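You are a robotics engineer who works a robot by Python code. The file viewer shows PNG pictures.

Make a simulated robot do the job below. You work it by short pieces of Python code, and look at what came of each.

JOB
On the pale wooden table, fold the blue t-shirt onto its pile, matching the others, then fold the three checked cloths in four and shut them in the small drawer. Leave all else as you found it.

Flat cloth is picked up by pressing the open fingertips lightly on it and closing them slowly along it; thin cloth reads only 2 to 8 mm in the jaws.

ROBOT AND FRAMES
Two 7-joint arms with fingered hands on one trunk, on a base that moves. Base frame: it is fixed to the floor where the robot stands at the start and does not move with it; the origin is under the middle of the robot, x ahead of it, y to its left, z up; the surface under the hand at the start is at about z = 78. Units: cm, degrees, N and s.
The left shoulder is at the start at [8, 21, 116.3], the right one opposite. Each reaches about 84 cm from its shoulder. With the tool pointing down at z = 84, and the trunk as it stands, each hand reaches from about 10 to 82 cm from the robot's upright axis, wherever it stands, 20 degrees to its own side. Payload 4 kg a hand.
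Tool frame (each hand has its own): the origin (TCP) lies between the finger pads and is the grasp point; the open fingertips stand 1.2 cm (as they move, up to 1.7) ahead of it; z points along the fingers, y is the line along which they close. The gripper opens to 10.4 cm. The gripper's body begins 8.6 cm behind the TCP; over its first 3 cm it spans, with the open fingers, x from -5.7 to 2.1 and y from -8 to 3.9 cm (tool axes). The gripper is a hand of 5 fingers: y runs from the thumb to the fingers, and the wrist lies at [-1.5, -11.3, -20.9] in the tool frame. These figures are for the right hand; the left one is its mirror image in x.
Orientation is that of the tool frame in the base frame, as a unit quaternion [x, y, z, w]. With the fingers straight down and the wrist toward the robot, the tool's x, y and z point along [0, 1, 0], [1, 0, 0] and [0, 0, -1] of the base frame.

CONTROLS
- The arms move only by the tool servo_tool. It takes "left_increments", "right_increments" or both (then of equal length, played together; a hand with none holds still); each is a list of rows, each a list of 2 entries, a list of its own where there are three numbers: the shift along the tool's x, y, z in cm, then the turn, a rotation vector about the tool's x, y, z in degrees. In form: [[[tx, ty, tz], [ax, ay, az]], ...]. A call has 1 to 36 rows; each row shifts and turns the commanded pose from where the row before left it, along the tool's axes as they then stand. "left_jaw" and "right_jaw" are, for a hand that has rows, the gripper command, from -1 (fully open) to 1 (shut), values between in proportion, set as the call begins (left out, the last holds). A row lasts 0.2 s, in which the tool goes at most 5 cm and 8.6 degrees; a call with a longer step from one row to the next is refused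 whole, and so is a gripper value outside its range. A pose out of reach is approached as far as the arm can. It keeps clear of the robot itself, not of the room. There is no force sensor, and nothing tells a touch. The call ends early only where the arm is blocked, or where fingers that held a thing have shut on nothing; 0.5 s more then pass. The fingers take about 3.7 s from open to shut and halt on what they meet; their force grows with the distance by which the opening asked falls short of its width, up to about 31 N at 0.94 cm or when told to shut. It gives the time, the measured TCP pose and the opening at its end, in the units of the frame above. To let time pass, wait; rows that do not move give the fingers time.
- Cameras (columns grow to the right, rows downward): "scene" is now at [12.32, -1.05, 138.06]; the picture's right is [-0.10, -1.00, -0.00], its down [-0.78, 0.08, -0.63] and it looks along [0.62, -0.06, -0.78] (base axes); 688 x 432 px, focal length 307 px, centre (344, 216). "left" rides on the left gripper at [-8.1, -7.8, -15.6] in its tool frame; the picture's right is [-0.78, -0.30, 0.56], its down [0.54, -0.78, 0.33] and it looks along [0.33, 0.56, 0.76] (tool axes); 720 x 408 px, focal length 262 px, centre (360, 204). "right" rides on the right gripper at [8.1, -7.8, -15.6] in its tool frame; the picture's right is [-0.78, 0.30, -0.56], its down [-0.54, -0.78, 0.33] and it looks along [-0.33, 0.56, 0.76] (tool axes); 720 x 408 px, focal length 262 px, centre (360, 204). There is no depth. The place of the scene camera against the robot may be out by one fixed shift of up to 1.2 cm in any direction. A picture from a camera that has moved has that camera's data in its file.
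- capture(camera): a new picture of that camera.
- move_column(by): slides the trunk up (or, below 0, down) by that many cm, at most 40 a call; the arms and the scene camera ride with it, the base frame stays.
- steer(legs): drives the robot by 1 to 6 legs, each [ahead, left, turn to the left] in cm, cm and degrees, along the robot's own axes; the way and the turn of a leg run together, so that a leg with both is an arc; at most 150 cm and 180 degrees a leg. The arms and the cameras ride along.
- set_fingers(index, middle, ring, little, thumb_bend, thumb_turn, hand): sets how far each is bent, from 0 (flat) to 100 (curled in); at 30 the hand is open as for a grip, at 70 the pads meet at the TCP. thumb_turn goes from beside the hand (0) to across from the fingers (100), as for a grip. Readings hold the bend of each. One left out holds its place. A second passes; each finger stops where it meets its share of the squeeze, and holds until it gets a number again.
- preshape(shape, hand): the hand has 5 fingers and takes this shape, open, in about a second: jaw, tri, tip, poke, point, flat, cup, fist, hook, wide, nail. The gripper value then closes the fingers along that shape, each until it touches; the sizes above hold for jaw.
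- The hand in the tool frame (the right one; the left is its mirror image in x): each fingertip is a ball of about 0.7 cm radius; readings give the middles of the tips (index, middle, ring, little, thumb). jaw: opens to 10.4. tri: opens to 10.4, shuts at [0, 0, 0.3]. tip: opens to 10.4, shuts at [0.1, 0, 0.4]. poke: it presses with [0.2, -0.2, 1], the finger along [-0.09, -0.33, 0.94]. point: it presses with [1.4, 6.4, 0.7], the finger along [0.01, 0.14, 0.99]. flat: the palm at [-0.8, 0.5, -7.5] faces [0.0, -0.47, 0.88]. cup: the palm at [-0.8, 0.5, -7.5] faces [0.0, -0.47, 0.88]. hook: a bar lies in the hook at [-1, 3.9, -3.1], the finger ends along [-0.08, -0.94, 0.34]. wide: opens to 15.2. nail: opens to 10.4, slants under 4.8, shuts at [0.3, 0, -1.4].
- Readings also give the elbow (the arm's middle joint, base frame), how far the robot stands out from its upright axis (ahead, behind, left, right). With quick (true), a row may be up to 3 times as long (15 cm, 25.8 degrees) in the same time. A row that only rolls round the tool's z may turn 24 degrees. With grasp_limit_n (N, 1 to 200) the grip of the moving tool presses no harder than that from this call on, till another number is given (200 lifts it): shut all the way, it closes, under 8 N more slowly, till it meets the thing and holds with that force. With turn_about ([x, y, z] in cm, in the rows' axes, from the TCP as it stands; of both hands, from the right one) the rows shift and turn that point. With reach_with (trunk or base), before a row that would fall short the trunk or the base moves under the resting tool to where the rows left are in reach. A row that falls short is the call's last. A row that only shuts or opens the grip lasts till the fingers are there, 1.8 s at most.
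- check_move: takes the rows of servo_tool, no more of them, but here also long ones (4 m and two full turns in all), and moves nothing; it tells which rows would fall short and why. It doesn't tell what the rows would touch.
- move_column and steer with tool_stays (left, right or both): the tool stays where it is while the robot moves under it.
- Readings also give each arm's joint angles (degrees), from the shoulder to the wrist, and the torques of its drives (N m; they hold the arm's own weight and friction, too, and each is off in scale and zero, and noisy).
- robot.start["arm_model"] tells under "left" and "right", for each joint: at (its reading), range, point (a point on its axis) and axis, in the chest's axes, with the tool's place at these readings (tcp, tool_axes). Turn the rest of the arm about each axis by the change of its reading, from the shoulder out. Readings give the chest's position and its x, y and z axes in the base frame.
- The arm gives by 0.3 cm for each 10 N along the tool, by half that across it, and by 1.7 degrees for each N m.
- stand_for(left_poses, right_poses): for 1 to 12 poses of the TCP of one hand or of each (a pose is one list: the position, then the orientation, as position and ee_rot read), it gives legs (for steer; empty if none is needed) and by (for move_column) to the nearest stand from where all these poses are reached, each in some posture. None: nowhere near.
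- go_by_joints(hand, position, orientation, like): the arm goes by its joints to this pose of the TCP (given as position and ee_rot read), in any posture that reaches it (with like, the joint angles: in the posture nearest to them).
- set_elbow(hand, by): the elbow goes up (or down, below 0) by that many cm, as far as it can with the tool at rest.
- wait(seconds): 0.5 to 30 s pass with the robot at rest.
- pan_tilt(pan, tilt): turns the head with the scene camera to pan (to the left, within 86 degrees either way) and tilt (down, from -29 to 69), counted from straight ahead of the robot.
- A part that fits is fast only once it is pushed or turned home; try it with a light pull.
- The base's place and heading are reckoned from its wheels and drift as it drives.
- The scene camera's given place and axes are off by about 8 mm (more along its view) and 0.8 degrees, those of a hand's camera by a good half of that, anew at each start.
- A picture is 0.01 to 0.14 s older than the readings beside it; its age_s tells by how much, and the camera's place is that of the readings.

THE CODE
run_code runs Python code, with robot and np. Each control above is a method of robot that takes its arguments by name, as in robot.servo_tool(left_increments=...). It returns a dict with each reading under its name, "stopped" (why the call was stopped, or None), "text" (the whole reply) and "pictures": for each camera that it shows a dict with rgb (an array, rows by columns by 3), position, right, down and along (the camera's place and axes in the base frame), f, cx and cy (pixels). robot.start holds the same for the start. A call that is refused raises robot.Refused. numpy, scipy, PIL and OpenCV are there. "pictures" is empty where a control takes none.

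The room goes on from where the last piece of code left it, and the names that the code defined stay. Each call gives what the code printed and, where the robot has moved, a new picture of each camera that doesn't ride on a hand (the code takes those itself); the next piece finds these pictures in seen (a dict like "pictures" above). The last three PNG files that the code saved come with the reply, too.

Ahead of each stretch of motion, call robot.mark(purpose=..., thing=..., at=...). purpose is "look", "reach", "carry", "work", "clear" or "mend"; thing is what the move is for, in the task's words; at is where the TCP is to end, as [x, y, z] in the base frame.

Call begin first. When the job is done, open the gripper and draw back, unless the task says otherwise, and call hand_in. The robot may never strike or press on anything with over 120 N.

Request:
begin()

```text
The code runs in /workdir/runs/start0.
time_s: 0.0
left_position: [49.35, 18.78, 97.46]
left_ee_rot: [0.707, 0.707, 0.0, -0.001]
left_grip_width: 10.36
left_shape: jaw
left_bend: [30.0, 30.0, 30.0, 30.0, 30.0, 97.0]
left_fingertips: [[-0.68, 5.76, 0.33], [1.14, 5.89, 0.39], [2.81, 6.02, 0.03], [4.32, 5.7, -1.93], [0.06, -5.95, 0.18]]
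left_joint angles: [-48.7, 61.0, 62.0, 112.9, -41.6, -97.8, -39.9]
left_joint torques: [-0.32, 9.79, -3.73, 1.72, 0.55, 0.76, -0.02]
left_elbow: [23.7, 0.5, 100.9]
right_position: [49.14, -28.43, 101.69]
right_ee_rot: [0.707, 0.707, 0.0, -0.001]
right_grip_width: 10.36
right_shape: jaw
right_bend: [30.0, 30.0, 30.0, 30.0, 30.0, 97.0]
right_fingertips: [[0.56, 5.81, 0.21], [-1.15, 5.93, 0.32], [-2.8, 5.86, 0.02], [-4.29, 5.68, -1.87], [0.02, -5.88, 0.18]]
right_joint angles: [59.1, 66.4, -54.1, 109.2, 53.4, -98.0, 27.8]
right_joint torques: [0.7, 9.8, 3.65, 2.45, -0.29, 0.64, -0.08]
right_elbow: [20.51, -45.0, 103.2]
trunk travel left (down, up): [-53.8, 30.2]
robot x, y, heading: [-0.38, 0.05, 0.1]
stands out: [57.0, 27.0, 30.0, 53.0]
chest position: [0.29, -0.13, 116.26]
chest axes: [[1.0, 0.0, -0.0025], [0.0, 1.0, 0.0011], [0.0025, -0.0011, 1.0]]
head pan, tilt: [-5.7, 51.0]
at 0 s; pictures: scene
```

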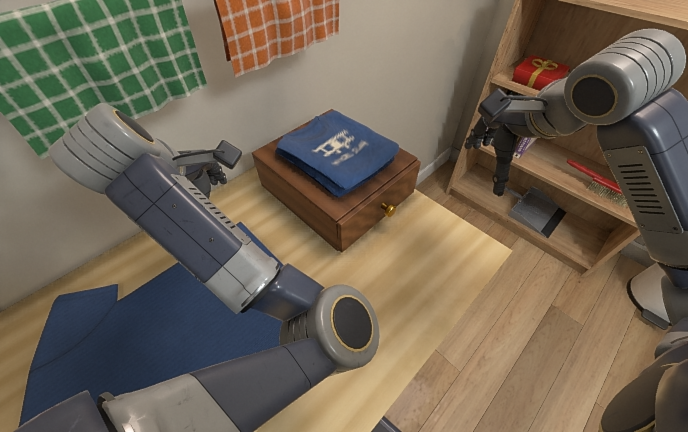

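```python
from PIL import Image
import json
print(robot.start.keys())
print(robot.start['arm_model'])
def save(p,name,scale=1):
    im=Image.fromarray(p['rgb'])
    if scale!=1: im=im.resize((int(im.width*scale),int(im.height*scale)),Image.LANCZOS)
    im.save(name)
for c in ['scene','left','right']:
    r=robot.capture(camera=c)
    p=r['pictures'][c]
    print({k:v for k,v in p.items() if k!='rgb'})
    save(p,c+'.png',2)
print(r['text'])
```

```text
dict_keys(['stopped', 'text', 'time_s', 'left_position', 'left_ee_rot', 'left_grip_width', 'left_shape', 'left_bend', 'left_fingertips', 'left_joint angles', 'left_joint torques', 'left_elbow', 'right_position', 'right_ee_rot', 'right_grip_width', 'right_shape', 'right_bend', 'right_fingertips', 'right_joint angles', 'right_joint torques', 'right_elbow', 'trunk travel left (down, up)', 'robot x, y, heading', 'stands out', 'chest position', 'chest axes', 'head pan, tilt', 'pictures', 'arm_model'])
{'left': {'at': [-48.7, 61.02, 62.02, 112.88, -41.65, -97.83, -39.9], 'range': [[-107.0, 107.0], [-66.0, 124.0], [-147.0, 147.0], [2.0, 147.0], [-164.0, 164.0], [-115.0, 115.0], [-172.0, 172.0]], 'point': [[7.69, 21.14, 7.0], [7.71, 21.13, 0.01], [12.92, 15.21, -4.34], [23.44, 0.58, -15.29], [26.77, 7.57, -9.28], [37.46, 20.54, 2.29], [41.69, 20.53, -3.28]], 'axis': [[-0.0025, 0.0011, 1.0], [-0.7512, -0.6601, -0.0011], [-0.5786, 0.6577, 0.4824], [-0.072, -0.6303, 0.773], [-0.5236, -0.6358, -0.5671], [0.5104, -0.7671, 0.3887], [-0.6045, 0.0015, 0.7966]], 'slides': [False, False, False, False, False, False, False], 'tcp': [48.87, 19.01, -18.59], 'tool_axes': [[0.0008, 1.0, -0.0012], [1.0, -0.0008, 0.0033], [0.0033, -0.0012, -1.0]]}, 'right': {'at': [59.07, 66.35, -54.06, 109.24, 53.39, -98.02, 27.76], 'range': [[-107.0, 107.0], [-66.0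, 124.0], [-147.0, 147.0], [2.0, 147.0], [-164.0, 164.0], [-115.0, 115.0], [-172.0, 172.0]], 'point': [[7.69, -20.86, 7.05], [7.71, -20.87, 0.05], [11.96, -27.94, -3.54], [20.24, -44.88, -13.0], [24.7, -39.11, -6.45], [37.21, -29.69, 6.63], [41.44, -29.69, 1.05]], 'axis': [[0.0025, -0.0011, -1.0], [-0.8578, -0.514, -0.0015], [0.4718, -0.7862, -0.399], [-0.3385, -0.5794, 0.7414], [0.6132, 0.4619, 0.6409], [0.3711, -0.8846, 0.2825], [0.6049, -0.0005, -0.7963]], 'slides': [False, False, False, False, False, False, False], 'tcp': [48.63, -28.2, -14.25], 'tool_axes': [[-0.0002, 1.0, -0.0008], [1.0, 0.0003, 0.0039], [0.0039, -0.0008, -1.0]]}}
{'position': array([ 12.32,  -1.05, 138.06]), 'right': array([-9.900e-02, -9.951e-01, -9.000e-04]), 'down': array([-0.775 ,  0.0776, -0.6272]), 'along': array([ 0.6242, -0.0614, -0.7788]), 'f': 306.6, 'cx': 344.0, 'cy': 216.0, 'age_s': 0.02}
{'position': array([ 41.55,  10.7 , 112.99]), 'right': array([-0.2981, -0.7752, -0.557 ]), 'down': array([-0.778 ,  0.5354, -0.3287]), 'along': array([ 0.553 ,  0.3353, -0.7627]), 'f': 262.1, 'cx': 360.0, 'cy': 204.0, 'age_s': 0.024}
{'position': array([ 41.4 , -20.39, 117.23]), 'right': array([ 0.2985, -0.7768,  0.5545]), 'down': array([-0.7771, -0.5351, -0.3312]), 'along': array([ 0.554 , -0.3321, -0.7635]), 'f': 262.1, 'cx': 360.0, 'cy': 204.0, 'age_s': 0.019}
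taken
at 0 s; pictures: scene.png, left.png, right.png
```

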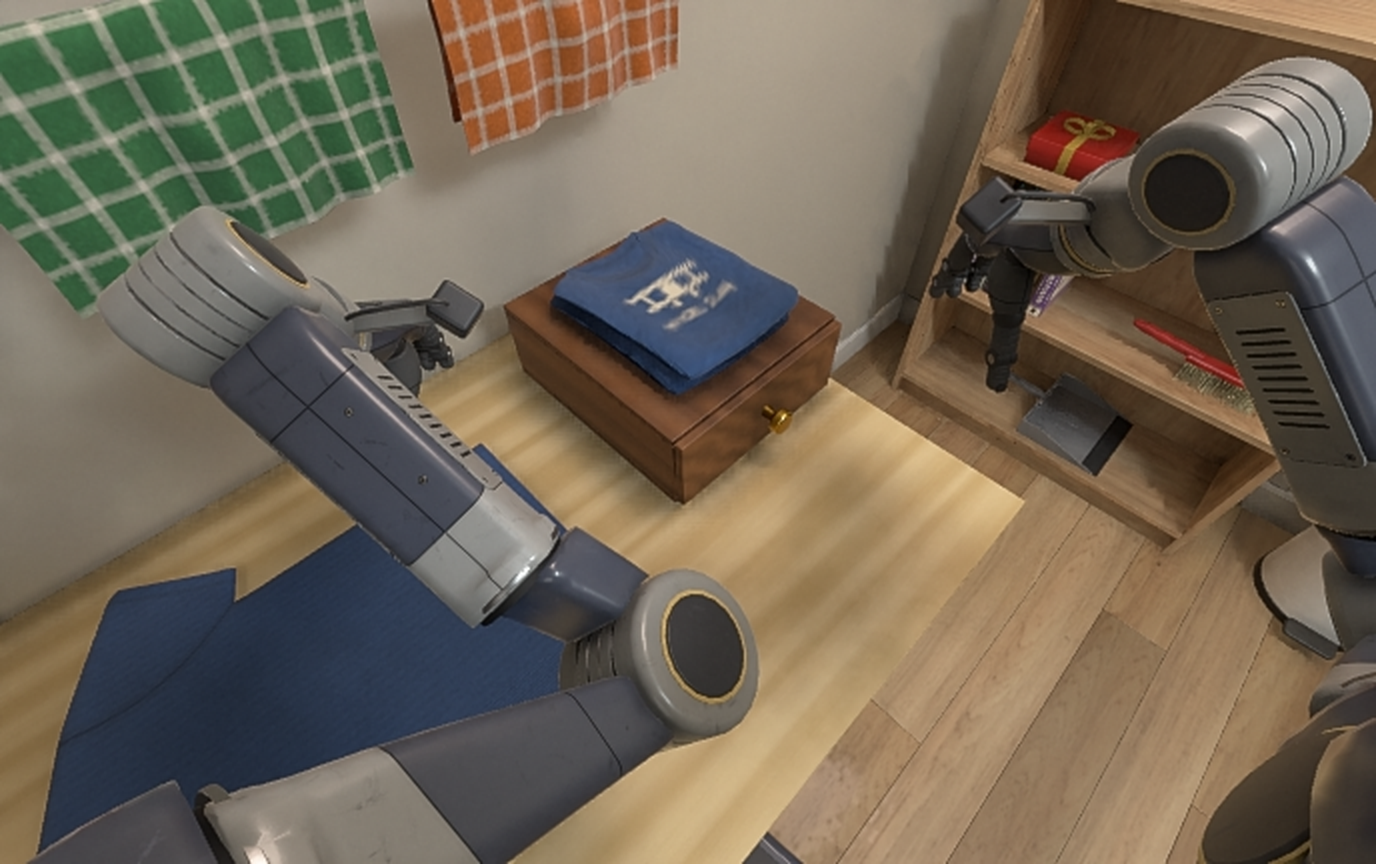

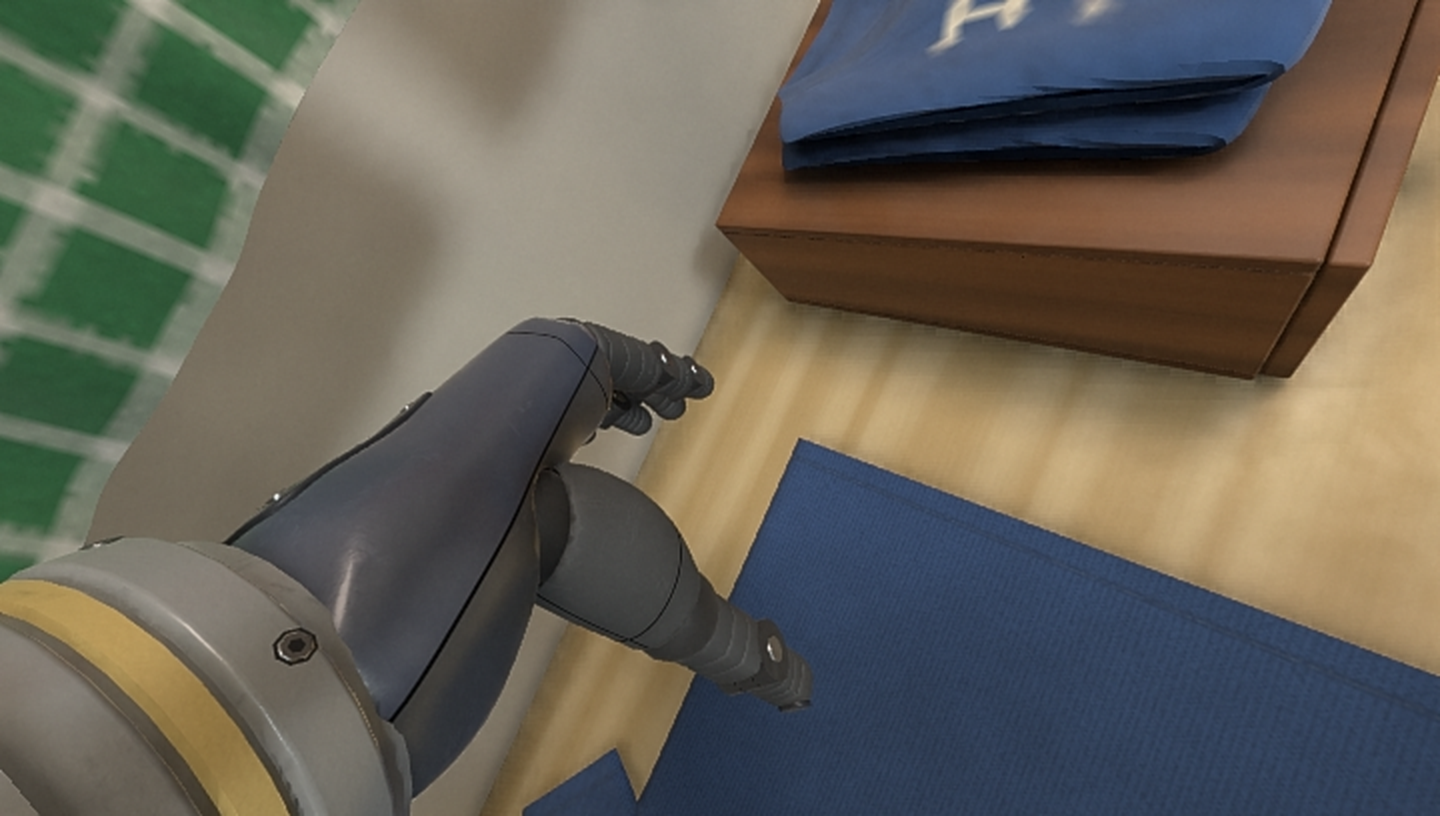

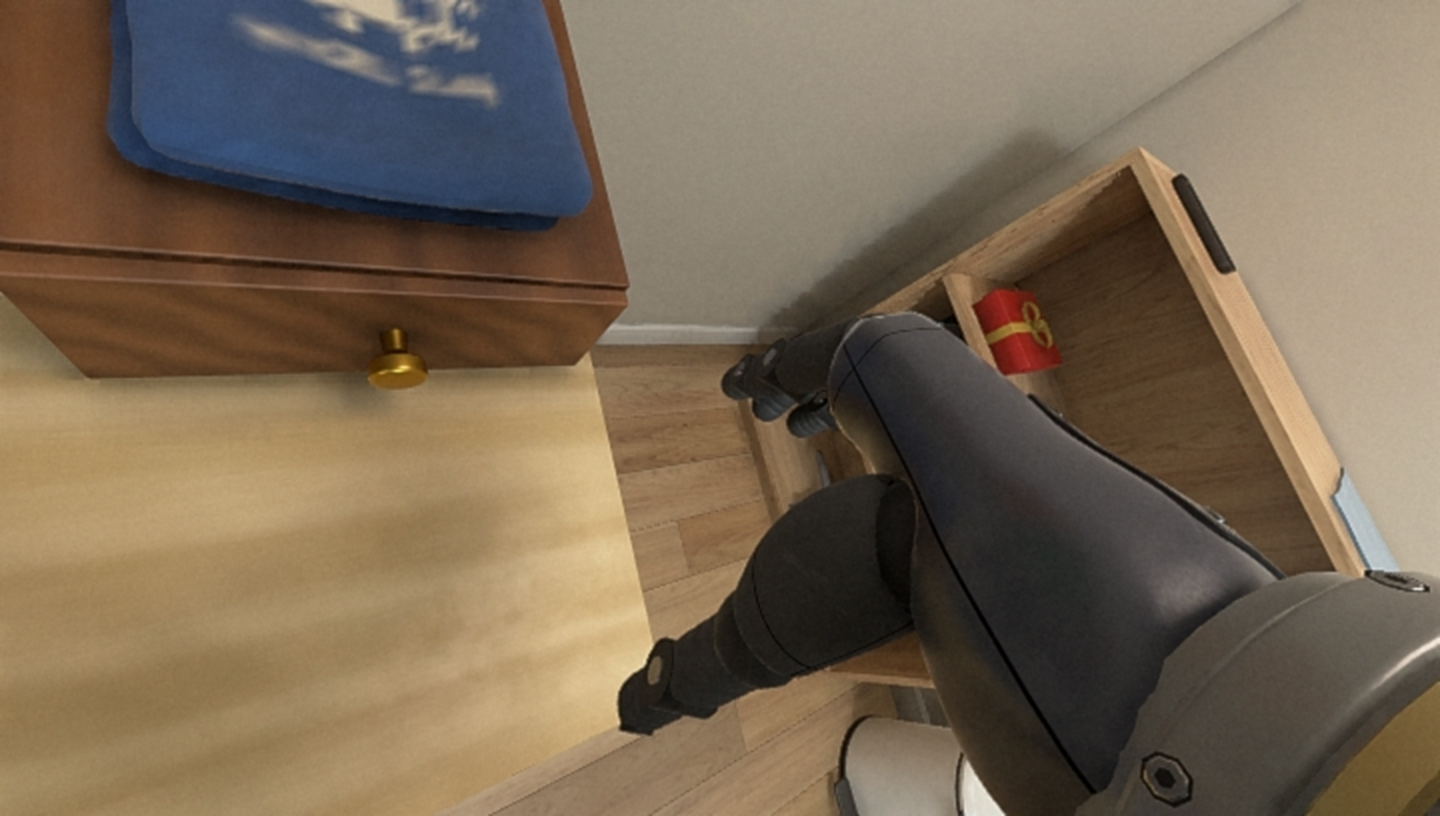

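```python
from scipy.spatial.transform import Rotation as R, Slerp
import cv2
np.set_printoptions(precision=2,suppress=True,linewidth=150)
def ray(p,u,v):
    d=p['along']+p['right']*(u-p['cx'])/p['f']+p['down']*(v-p['cy'])/p['f']
    return np.array(p['position']),d
def onz(p,u,v,z=78):
    o,d=ray(p,u,v); return o+d*(z-o[2])/d[2]
def proj(p,X):
    d=np.array(X,float)-p['position']
    z=d@p['along']
    return np.stack([p['cx']+p['f']*(d@p['right'])/z,p['cy']+p['f']*(d@p['down'])/z],-1)
def tri(obs):
    A=np.zeros((3,3));b=np.zeros(3)
    for p,u,v in obs:
        o,d=ray(p,u,v);d=d/np.linalg.norm(d);M=np.eye(3)-np.outer(d,d);A+=M;b+=M@o
    X=np.linalg.solve(A,b)
    return X,[proj(p,X)-np.array([u,v]) for p,u,v in obs]
def cap(c,name=None,scale=2):
    p=robot.capture(camera=c)['pictures'][c]
    if name: save(p,name,scale)
    return p
P0={c:cap(c) for c in ['scene','left','right']}
s=P0['scene']
for n,(u,v) in dict(tcorner=(511,249),tfront=(375,427),back1=(0,311),back2=(250,170),boxFL=(342,251),boxFR=(415,189)).items(): print(n,onz(s,u,v))
robot.mark(purpose='look',thing='table, t-shirt and cloths',at=[49,19,97])
r=robot.pan_tilt(pan=50,tilt=42)
print(r['text'])
P1=cap('scene','s1.png')
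```

```text
tcorner [ 46.85 -43.26  78.  ]
tfront [16.33 -6.44 78.  ]
back1 [42.91 65.62 78.  ]
back2 [79.96 19.31 78.  ]
boxFL [50.2 -4.3 78. ]
boxFR [ 67.88 -25.83  78.  ]
time_s: 1.6
left_position: [49.37, 18.78, 97.48]
left_ee_rot: [0.708, 0.706, 0.0, -0.001]
left_grip_width: 10.36
left_shape: jaw
left_bend: [30.0, 30.0, 30.0, 30.0, 30.0, 97.0]
left_fingertips: [[-0.68, 5.76, 0.33], [1.14, 5.89, 0.39], [2.81, 6.02, 0.03], [4.32, 5.7, -1.93], [0.06, -5.95, 0.18]]
left_joint angles: [-48.7, 61.1, 61.9, 112.8, -41.8, -97.8, -39.9]
left_joint torques: [-0.41, 9.54, -3.88, 1.6, 0.53, 0.76, 0.02]
left_elbow: [23.7, 0.5, 100.9]
right_position: [49.16, -28.42, 101.7]
right_ee_rot: [0.707, 0.707, 0.0, -0.001]
right_grip_width: 10.36
right_shape: jaw
right_bend: [30.0, 30.0, 30.0, 30.0, 30.0, 97.0]
right_fingertips: [[0.56, 5.81, 0.21], [-1.15, 5.93, 0.32], [-2.8, 5.86, 0.02], [-4.29, 5.68, -1.87], [0.02, -5.88, 0.18]]
right_joint angles: [59.0, 66.4, -54.0, 109.1, 53.5, -98.0, 27.7]
right_joint torques: [0.71, 9.84, 3.6, 2.46, -0.29, 0.62, -0.07]
right_elbow: [20.51, -45.0, 103.2]
trunk travel left (down, up): [-53.8, 30.2]
robot x, y, heading: [-0.38, 0.05, 0.1]
stands out: [57.0, 27.0, 30.0, 53.0]
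chest position: [0.28, -0.13, 116.26]
chest axes: [[1.0, 0.0, -0.0025], [0.0, 1.0, 0.0011], [0.0025, -0.0011, 1.0]]
head pan, tilt: [50.0, 42.0]
at 2 s; pictures: scene, s1.png
```

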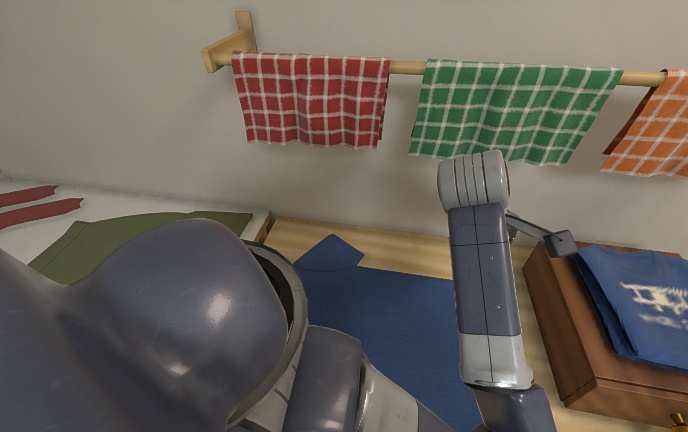

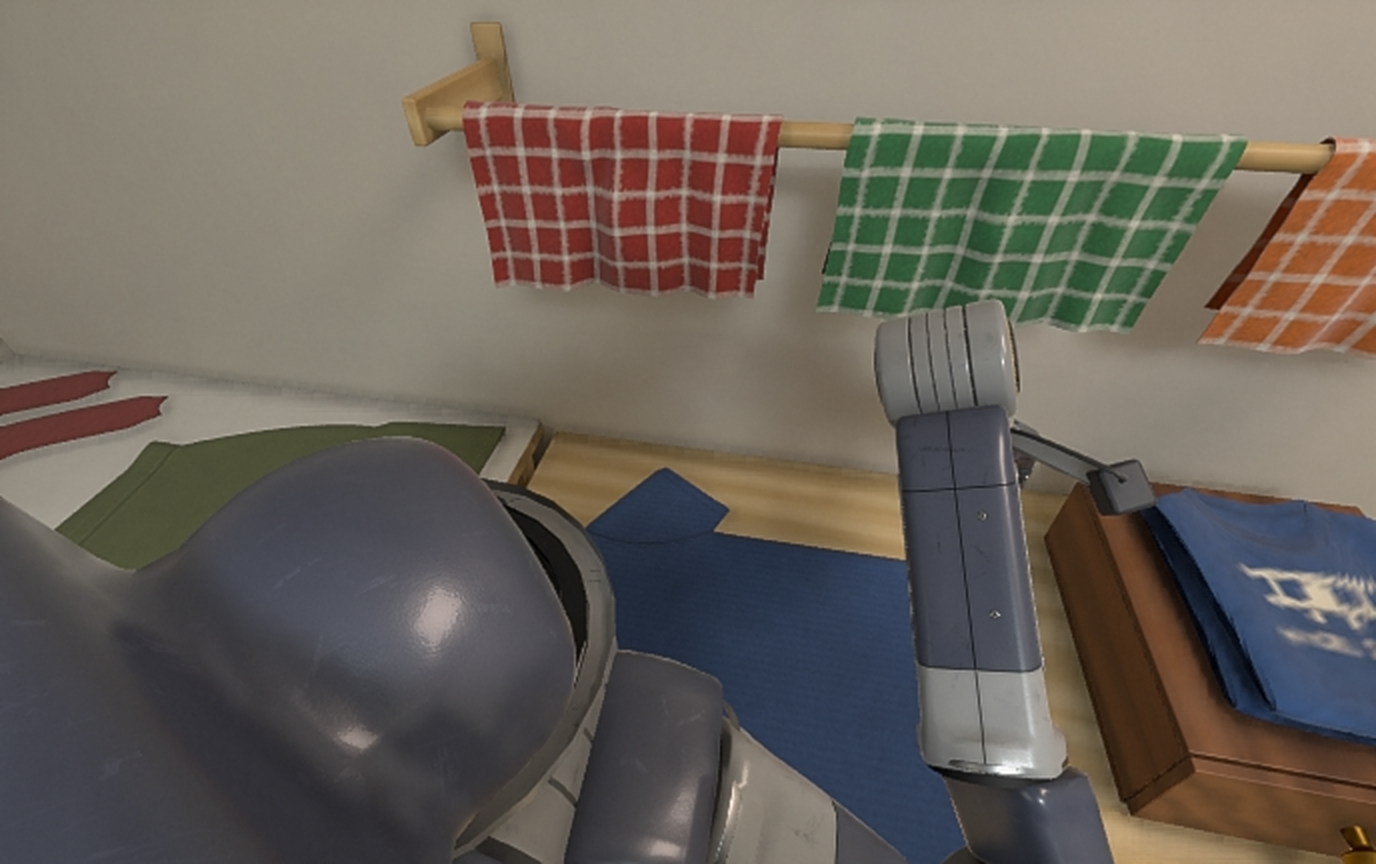

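```python
s,l,r_=P0['scene'],P0['left'],P0['right']
print('box FL bottom',tri([(s,342,251.5),(l,645,188.5),(r_,44,189)]))
print('box FL top',tri([(s,338.5,222),(l,685,133)]))
print('box FR top',tri([(s,420.5,162),(r_,313.5,151)]))
print('box BL top',tri([(s,252,152),(l,359,114)]))
print('knob',tri([(s,390.5,211),(r_,199,187)]))
print('shirt corner',tri([(s,240.5,222),(l,400,219)]))
print('armpit',tri([(s,117.5,300),(l,319,400),(P1,357.5,266)]))
print('sleeve',tri([(s,117.5,284.5),(l,307.5,374.5),(P1,364,255)]))
print('table corner',tri([(s,511,249),(r_,312,364)]))
for n,(u,v) in dict(tBL=(277,216),sl1=(333,234),sl2=(364,255),pit=(357.5,266),sh=(293,264),wt=(271,212)).items(): print(n,onz(P1,u,v))
print('green BL',tri([(s,41,158),(P1,409,155)]))
print('green BR',tri([(s,206,83),(P1,566,165)]))
print('orange BL',tri([(s,236,77),(P1,600,171)]))
```

```text
box FL bottom (array([48.34, -3.46, 79.6 ]), [array([-3.02,  3.03]), array([10.06, -4.71]), array([ 5.34, -4.33])])
box FL top (array([48.88, -3.14, 89.69]), [array([-2.05,  3.31]), array([  3.41, -12.23])])
box FR top (array([ 61.75, -22.93,  92.92]), [array([0.53, 0.74]), array([ 0.12, -1.73])])
box BL top (array([86.36, 19.08, 78.47]), [array([0.38, 2.14]), array([-2.04, -2.47])])
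knob (array([ 53.22, -15.27,  87.26]), [array([0.67, 0.64]), array([-0.29, -1.87])])
shirt corner (array([58.84, 19.44, 80.74]), [array([-2.1 ,  0.28]), array([ 2.63, -2.11])])
armpit (array([42.27, 41.55, 80.09]), [array([-0.38, -1.62]), array([-1.48, -0.22]), array([-0.55,  2.03])])
sleeve (array([45.77, 42.91, 80.11]), [array([-1.13, -1.5 ]), array([-1.78, -0.58]), array([-0.27,  2.57])])
table corner (array([ 41.82, -35.99,  86.92]), [array([-5.09,  0.03]), array([6.06, 5.77])])
tBL [38.16 72.81 78.  ]
sl1 [46.29 56.06 78.  ]
sl2 [47.7  44.76 78.  ]
pit [43.95 43.14 78.  ]
sh [31.79 54.24 78.  ]
wt [37.7  75.57 78.  ]
green BL (array([ 47.45,  35.47, 111.89]), [array([-1.48, -3.04]), array([-0.89,  2.21])])
green BR (array([ 62.76,  16.63, 112.93]), [array([-0.43, -1.71]), array([-0.91,  1.5 ])])
orange BL (array([ 67.48,  12.79, 111.54]), [array([-0.62, -2.57]), array([-1.49,  2.42])])
at 2 s; pictures: none, as the robot has not moved
```

```python
AM=robot.start['arm_model']
def fk(h,q,full=False):
    m=AM[h]; Rm=np.eye(3); t=np.zeros(3); pts=[];axs=[]
    for i in range(7):
        p=np.array(m['point'][i]);a=np.array(m['axis'][i]);a=a/np.linalg.norm(a)
        pts.append(Rm@p+t);axs.append(Rm@a)
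        Ri=R.from_rotvec(a*np.radians(q[i]-m['at'][i])).as_matrix()
        t=t+Rm@(p-Ri@p); Rm=Rm@Ri
    T=Rm@np.array(m['tcp'])+t; A=Rm@np.array(m['tool_axes']).T
    return (T,A,np.array(pts),np.array(axs)) if full else (T,A)
from scipy.optimize import least_squares
def ik(h,pos,Rm,q0,w=0.002):
    rg=np.array(AM[h]['range'])
    def f(q):
        T,A=fk(h,q)
        return np.r_[T-pos,np.degrees(R.from_matrix(A@Rm.T).as_rotvec())*0.3,w*(q-q0)]
    s=least_squares(f,np.clip(q0,rg[:,0]+3,rg[:,1]-3),bounds=(rg[:,0]+2,rg[:,1]-2))
    return s.x,np.linalg.norm(s.fun[:6])
DOWN=np.array([[0,1,0],[1,0,0],[0,0,-1.]]).T
for q in ([0,0,0,2,0,0,0],[0,45,0,90,0,0,0]):
    print(fk('right',q,True))
qr=np.array(AM['right']['at'])
for h,sg in (('right',-1),('left',1)):
  for pos in ([35,30,-35],[30,38,-30],[45,20,-50],[70,20,-50],[25,15,-50]):
    pos=np.array(pos,float);pos[1]*=sg
    q0=qr if h=='right' else qr*np.array([1,1,1,1,1,1,1])
    q,e=ik(h,pos,DOWN,q0); print(h,pos,q,round(e,2),fk(h,q,True)[2][3])
def crop(p,box,name,scale=4):
    im=Image.fromarray(p['rgb']).crop(box); im=im.resize((im.width*scale,im.height*scale),Image.BICUBIC); im.save(name)
crop(P0['scene'],(240,95,440,265),'c1.png',6)
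```

```text
(array([  6.26, -19.45, -83.51]), array([[ 0.  ,  0.82, -0.57],
       [ 1.  , -0.  , -0.  ],
       [-0.  , -0.57, -0.82]]), array([[  7.69, -20.86,   7.05],
       [  7.71, -20.87,   0.05],
       [  7.73, -20.87,  -8.95],
       [  5.79, -20.89, -29.95],
       [  8.14, -20.91, -39.47],
       [  8.91, -20.94, -59.86],
       [  9.17, -20.94, -66.85]]), array([[ 0.  , -0.  , -1.  ],
       [ 0.  , -1.  ,  0.  ],
       [ 0.  , -0.  , -1.  ],
       [-0.  , -1.  ,  0.  ],
       [ 0.04, -0.  , -1.  ],
       [-0.  , -1.  ,  0.  ],
       [ 0.04, -0.  , -1.  ]]))
(array([ 66.41, -19.35,  14.34]), array([[ 0.  , -0.14,  0.99],
       [ 1.  ,  0.  ,  0.  ],
       [-0.  ,  0.99,  0.14]]), array([[  7.69, -20.86,   7.05],
       [  7.71, -20.87,   0.05],
       [ 14.09, -20.87,  -6.3 ],
       [ 27.57, -20.89, -22.52],
       [ 32.92, -20.88, -14.31],
       [ 47.31, -20.87,   0.15],
       [ 52.25, -20.86,   5.11]]), array([[ 0.  , -0.  , -1.  ],
       [ 0.  , -1.  ,  0.  ],
       [ 0.71, -0.  , -0.71],
       [-0.  , -1.  ,  0.  ],
       [ 0.71,  0.  ,  0.71],
       [-0.  , -1.  ,  0.  ],
       [ 0.71,  0.  ,  0.71]]))
right [ 35. -30. -35.] [ 62.43 -10.57 -25.71 125.71  17.36 -86.31 -34.75] 0.0 [  3.65 -14.85 -29.12]
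right [ 30. -38. -30.] [  91.37    4.43  -32.88  126.44   34.43 -105.27  -41.34] 0.0 [  6.69 -21.52 -29.99]
right [ 45. -20. -50.] [  79.28   33.95 -115.04   91.47    5.56  -48.28   44.93] 0.0 [  9.24 -38.38 -24.34]
right [ 70. -20. -50.] [  9.65  55.67 -62.23  17.57  44.42 -28.75  14.17] 0.01 [ 31.36 -26.69 -17.57]
right [ 25. -15. -50.] [  52.73   50.24 -145.    111.49    0.89  -79.52  100.56] 4.38 [ 21.44 -40.77 -17.82]
left [ 35.  30. -35.] [ 61.9  -10.8  -25.7  126.01  16.94 -86.19 -34.42] 0.0 [  3.53  14.99 -29.12]
left [ 30.  38. -30.] [  90.86    4.13  -32.6   126.91   34.1  -105.37  -41.23] 0.0 [  6.7   21.56 -30.03]
left [ 45.  20. -50.] [  78.85   33.96 -114.99   91.56    5.27  -48.62   45.36] 0.0 [  9.36  38.58 -24.42]
left [ 70.  20. -50.] [  9.52  55.7  -62.44  17.76  43.99 -28.91  14.84] 0.01 [ 31.38  26.88 -17.61]
left [ 25.  15. -50.] [  51.51   50.25 -145.    111.45    0.85  -80.22  101.63] 4.29 [ 21.86  40.7  -17.9 ]
at 2 s; pictures: c1.png
```

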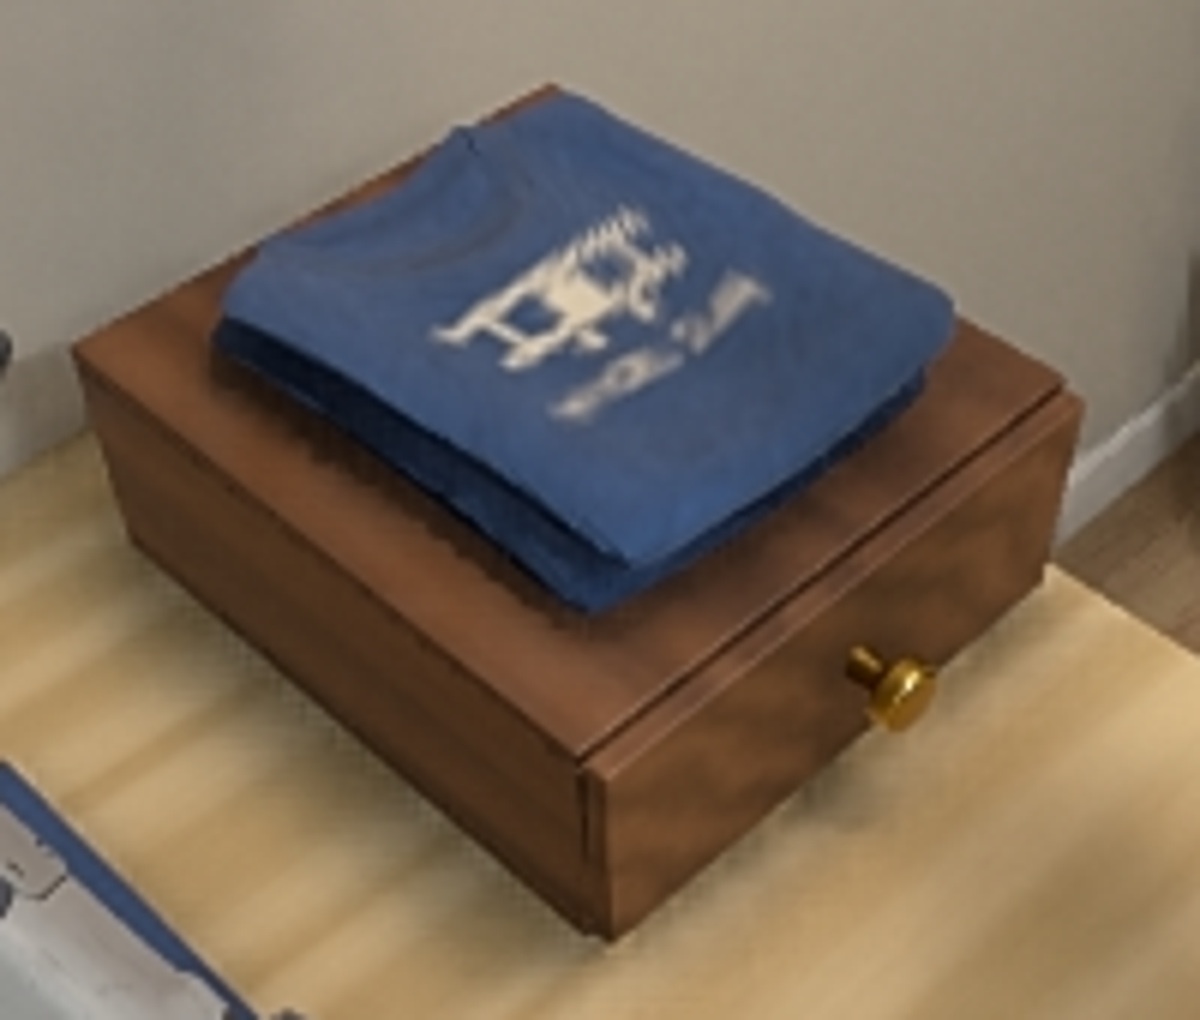

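```python
ql=np.array(AM['left']['at'])
qg,e=ik('left',np.array([40,29,-22.]),DOWN,np.array([65,50,-54,109,40,-95,20.]))
print(qg,e)
for a in np.linspace(0,1,7):
    T,A,pts,_=fk('left',ql+(qg-ql)*a,True); print(round(a,2),T,'elbow',pts[3],'wrist',pts[5])
# pile size from the first scene picture for several heights
for z in (92,94,96):
    c=[onz(s,240+u/6,95+v/6,z) for u,v in [(222,312),(565,92),(958,312),(635,570)]]
    print(z,[np.round(np.linalg.norm(c[i]-c[(i+1)%4]),1) for i in range(4)],np.mean(c,0))
# box height from its vertical edges
for (ub,vb),(ut,vt) in [((612,940),(610,780)),((135,542),(72,350)),((1045,580),(1085,400))]:
    B=onz(s,240+ub/6,95+vb/6,78)
    zs=np.linspace(80,100,201); d=[np.linalg.norm(proj(s,[B[0],B[1],z])-np.array([240+ut/6,95+vt/6])) for z in zs]
    print(B,zs[np.argmin(d)],min(d))
```

```text
[  75.48   40.57  -60.48  127.45   40.56 -100.78   15.81] 0.000545678474501131
0.0 [ 48.87  19.01 -18.59] elbow [ 23.44   0.58 -15.29] wrist [37.46 20.54  2.29]
0.17 [52.75 26.35 -9.01] elbow [ 28.79   8.43 -17.26] wrist [35.3  24.71  7.16]
0.33 [53.17 30.4  -2.59] elbow [ 30.71  17.44 -18.99] wrist [33.04 26.5   9.58]
0.5 [52.38 31.62 -1.45] elbow [ 29.14  26.18 -20.46] wrist [31.67 27.17  9.49]
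0.67 [50.65 31.69 -5.77] elbow [ 24.61  33.32 -21.66] wrist [31.01 27.9   7.21]
0.83 [ 46.72  31.17 -13.69] elbow [ 18.09  37.97 -22.64] wrist [30.23 29.14  3.41]
1.0 [ 40.  29. -22.] elbow [ 10.78  39.7  -23.44] wrist [28.66 30.5  -1.08]
92 [np.float64(20.2), np.float64(22.0), np.float64(18.9), np.float64(21.4)] [70.48 -5.56 92.  ]
94 [np.float64(19.3), np.float64(21.0), np.float64(18.1), np.float64(20.4)] [67.95 -5.36 94.  ]
96 [np.float64(18.5), np.float64(20.1), np.float64(17.2), np.float64(19.5)] [65.43 -5.16 96.  ]
[50.02 -4.29 78.  ] 88.1 0.13148182245428694
[73.4  15.34 78.  ] 89.2 1.0206503548098624
[ 66.93 -25.37  78.  ] 88.4 1.0342833502638313
at 2 s; pictures: none, as the robot has not moved
```

```python
def Rz(a): return R.from_euler('z',a,degrees=True).as_matrix()
def leg_to(cur,tgt):
    th=tgt[2]-cur[2]
    d=Rz(-cur[2])@np.array([tgt[0]-cur[0],tgt[1]-cur[1],0])
    k=1/np.sinc(np.radians(th/2)/np.pi)
    v=k*Rz(-th/2)@d
    return [float(v[0]),float(v[1]),float(th)]
TH=39.4
n=Rz(TH)[:,0];t=Rz(TH)[:,1]
tgt=-4.5*n-1.0*t
robot.mark(purpose='reach',thing='blue t-shirt',at=[20,55,100])
lg=leg_to(r['robot x, y, heading'],[tgt[0],tgt[1],TH]);print(lg,tgt)
r=robot.steer(legs=[lg]);print(r['stopped'],r['robot x, y, heading'])
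r=robot.move_column(by=10);print(r['stopped'],r['chest position'],r['chest axes'])
C=np.array(r['chest position']);CA=np.array(r['chest axes']).T
pos=C+CA@np.array([40,29,-20.]);Rm=Rz(TH)@DOWN
r=robot.go_by_joints(hand='left',position=pos.tolist(),orientation=R.from_matrix(Rm).as_quat().tolist(),like=[72,48,-60,127,42,-102,18])
r=robot.pan_tilt(pan=0,tilt=58)
print(r['text'])
P2=cap('scene','s2.png')
```

```text
[-3.6316905237812755, -2.682744606748456, 39.3] [-2.84 -3.63 -0.  ]
None [-2.22, -3.37, 39.7]
None [-2.11, -3.64, 126.3] [[0.7686, 0.6397, -0.0025], [-0.6397, 0.7686, 0.0012], [0.0026, 0.0007, 1.0]]
time_s: 12.4
left_position: [10.14, 44.31, 106.21]
left_ee_rot: [0.428, 0.904, 0.001, 0.0]
left_grip_width: 10.36
left_shape: jaw
left_bend: [30.0, 30.0, 30.0, 30.0, 30.0, 97.0]
left_fingertips: [[-0.68, 5.76, 0.33], [1.14, 5.89, 0.39], [2.81, 6.02, 0.03], [4.32, 5.7, -1.93], [0.06, -5.95, 0.18]]
left_joint angles: [87.2, 78.6, -81.5, 127.7, 62.9, -74.3, 39.2]
left_joint torques: [-0.36, 8.14, 4.03, 0.27, -0.51, 0.8, 0.02]
left_elbow: [-28.9, 39.8, 120.0]
right_position: [53.48, 5.98, 111.75]
right_ee_rot: [0.424, 0.906, 0.0, -0.001]
right_grip_width: 10.36
right_shape: jaw
right_bend: [30.0, 30.0, 30.0, 30.0, 30.0, 97.0]
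right_fingertips: [[0.56, 5.81, 0.21], [-1.15, 5.93, 0.32], [-2.8, 5.86, 0.02], [-4.29, 5.68, -1.87], [0.02, -5.88, 0.18]]
right_joint angles: [58.9, 66.5, -54.0, 109.0, 53.6, -98.0, 27.7]
right_joint torques: [0.69, 9.81, 3.57, 2.41, -0.29, 0.63, -0.07]
right_elbow: [42.2, -25.2, 113.2]
trunk travel left (down, up): [-63.8, 20.2]
robot x, y, heading: [-2.23, -3.36, 39.7]
stands out: [57.0, 27.0, 58.0, 53.0]
chest position: [-2.26, -3.55, 126.19]
chest axes: [[0.7686, 0.6397, -0.002], [-0.6397, 0.7686, -0.0001], [0.0014, 0.0014, 1.0]]
head pan, tilt: [0.1, 58.0]
at 12 s; pictures: scene, s2.png
```

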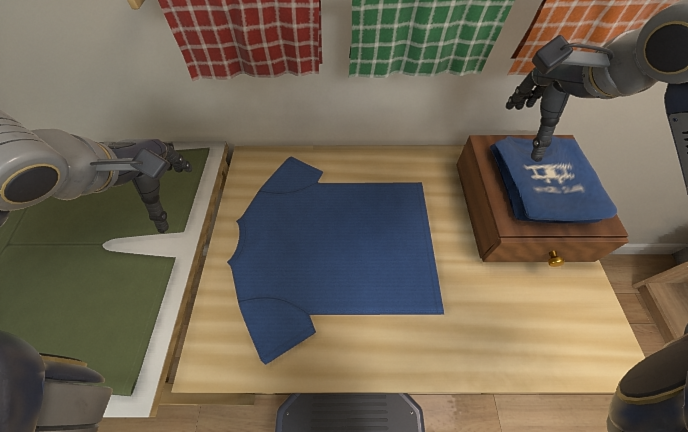

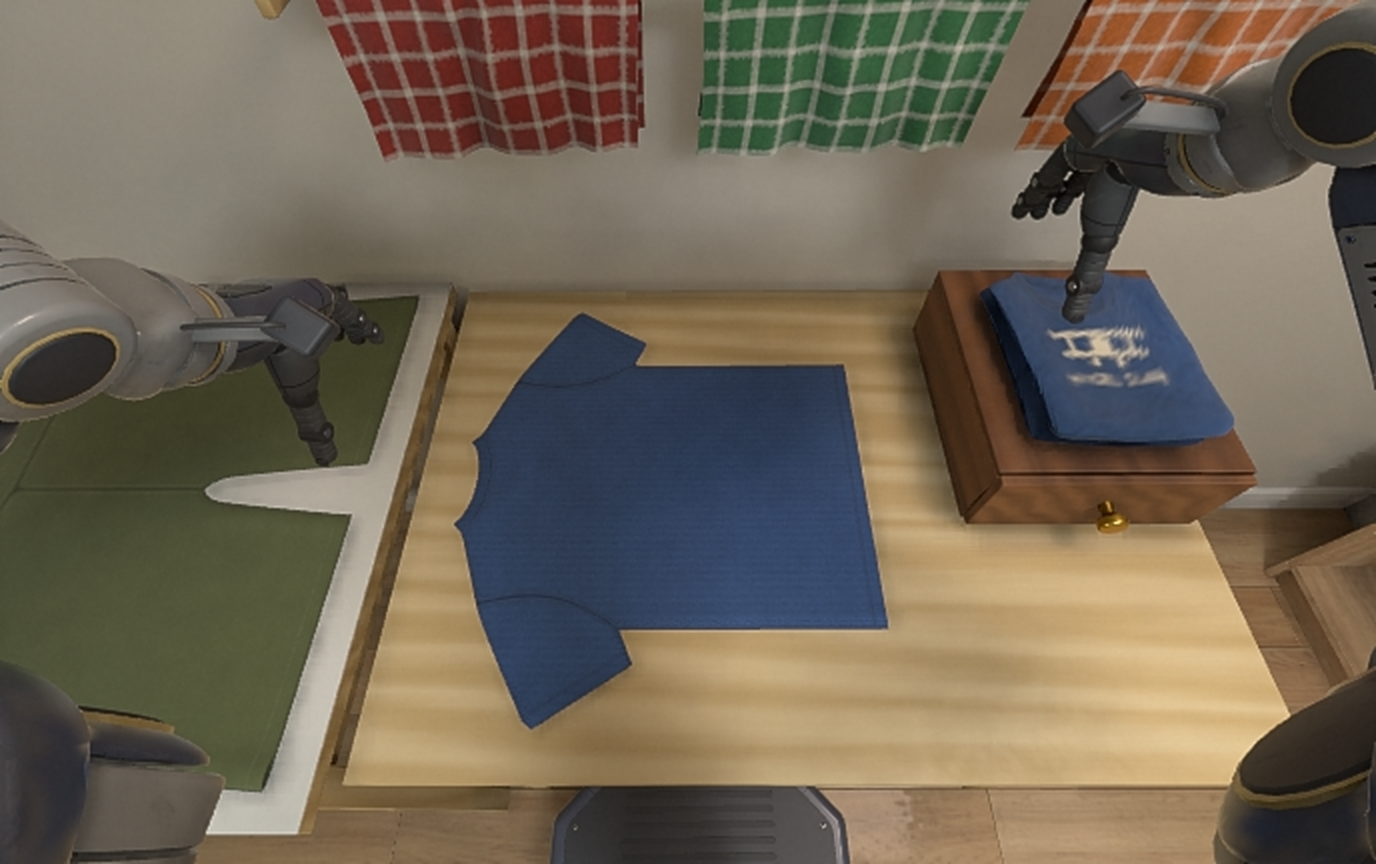

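```python
TH=39.7; O=np.array([-2.23,-3.36,0]); RW=Rz(TH)
def toW(X): return (np.array(X,float)-O)@RW
def toB(X): return np.array(X,float)@RW.T+O
def camW(p):
    q=dict(p); q['position']=toW(p['position'])
    for k in ('right','down','along'): q[k]=np.array(p[k])@RW
    return q
r2=r
L2=cap('left','l2.png');R2=cap('right','r2.png')
S2=camW(P2)
for n_,(u,v) in dict(hemfar=(843,365),hemnear=(888,628),pitfar=(635,365),pitnear=(620,629),slfar1=(582,313),slfar2=(646,343),slnear1=(531,729),slnear2=(632,663),shfar=(518,382),shnear=(477,602),neckfar=(472,441),necknear=(455,524),tFL=(344,783),tBL=(469,293),tR=(1200,521),tR2=(1290,712),tF=(1200,787),boxFLb=(966,523),boxFRb=(1192,522)).items(): print(n_,onz(S2,u/2,v/2,78))
for n_,(u,v) in dict(bBL=(940,270),bBR=(1146,270),bFL=(1000,475),bFR=(1255,474)).items(): print(n_,onz(S2,u/2,v/2,88.3))
for n_,(u,v) in dict(pBL=(990,283),pBR=(1150,280),pFL=(1056,440),pFR=(1236,432)).items(): print(n_,onz(S2,u/2,v/2,92))
```

```text
hemfar [ 65.12 -21.98  78.  ]
hemnear [ 28.42 -22.15  78.  ]
pitfar [65.04  7.57 78.  ]
pitnear [28.23  7.45 78.  ]
slfar1 [74.91 16.03 78.  ]
slfar2 [69.09  6.17 78.  ]
slnear1 [18.22 15.89 78.  ]
slnear2 [24.66  5.94 78.  ]
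shfar [62.   23.74 78.  ]
shnear [31.18 23.78 78.  ]
neckfar [52.38 28.35 78.  ]
necknear [40.66 28.19 78.  ]
tFL [13.4 33.5 78. ]
tBL [78.99 33.83 78.  ]
tR [ 41.29 -62.21  78.  ]
tR2 [ 20.02 -62.17  78.  ]
tF [ 13.29 -49.95  78.  ]
boxFLb [ 40.95 -33.72  78.  ]
boxFRb [ 41.16 -61.18  78.  ]
bBL [ 73.25 -33.9   88.3 ]
bBR [ 73.32 -61.67  88.3 ]
bFL [ 42.07 -33.69  88.3 ]
bFR [ 42.27 -61.28  88.3 ]
pBL [ 67.06 -37.49  92.  ]
pBR [ 67.63 -57.59  92.  ]
pFL [ 44.27 -38.54  92.  ]
pFR [ 45.3  -57.84  92.  ]
at 12 s; pictures: l2.png, r2.png
```

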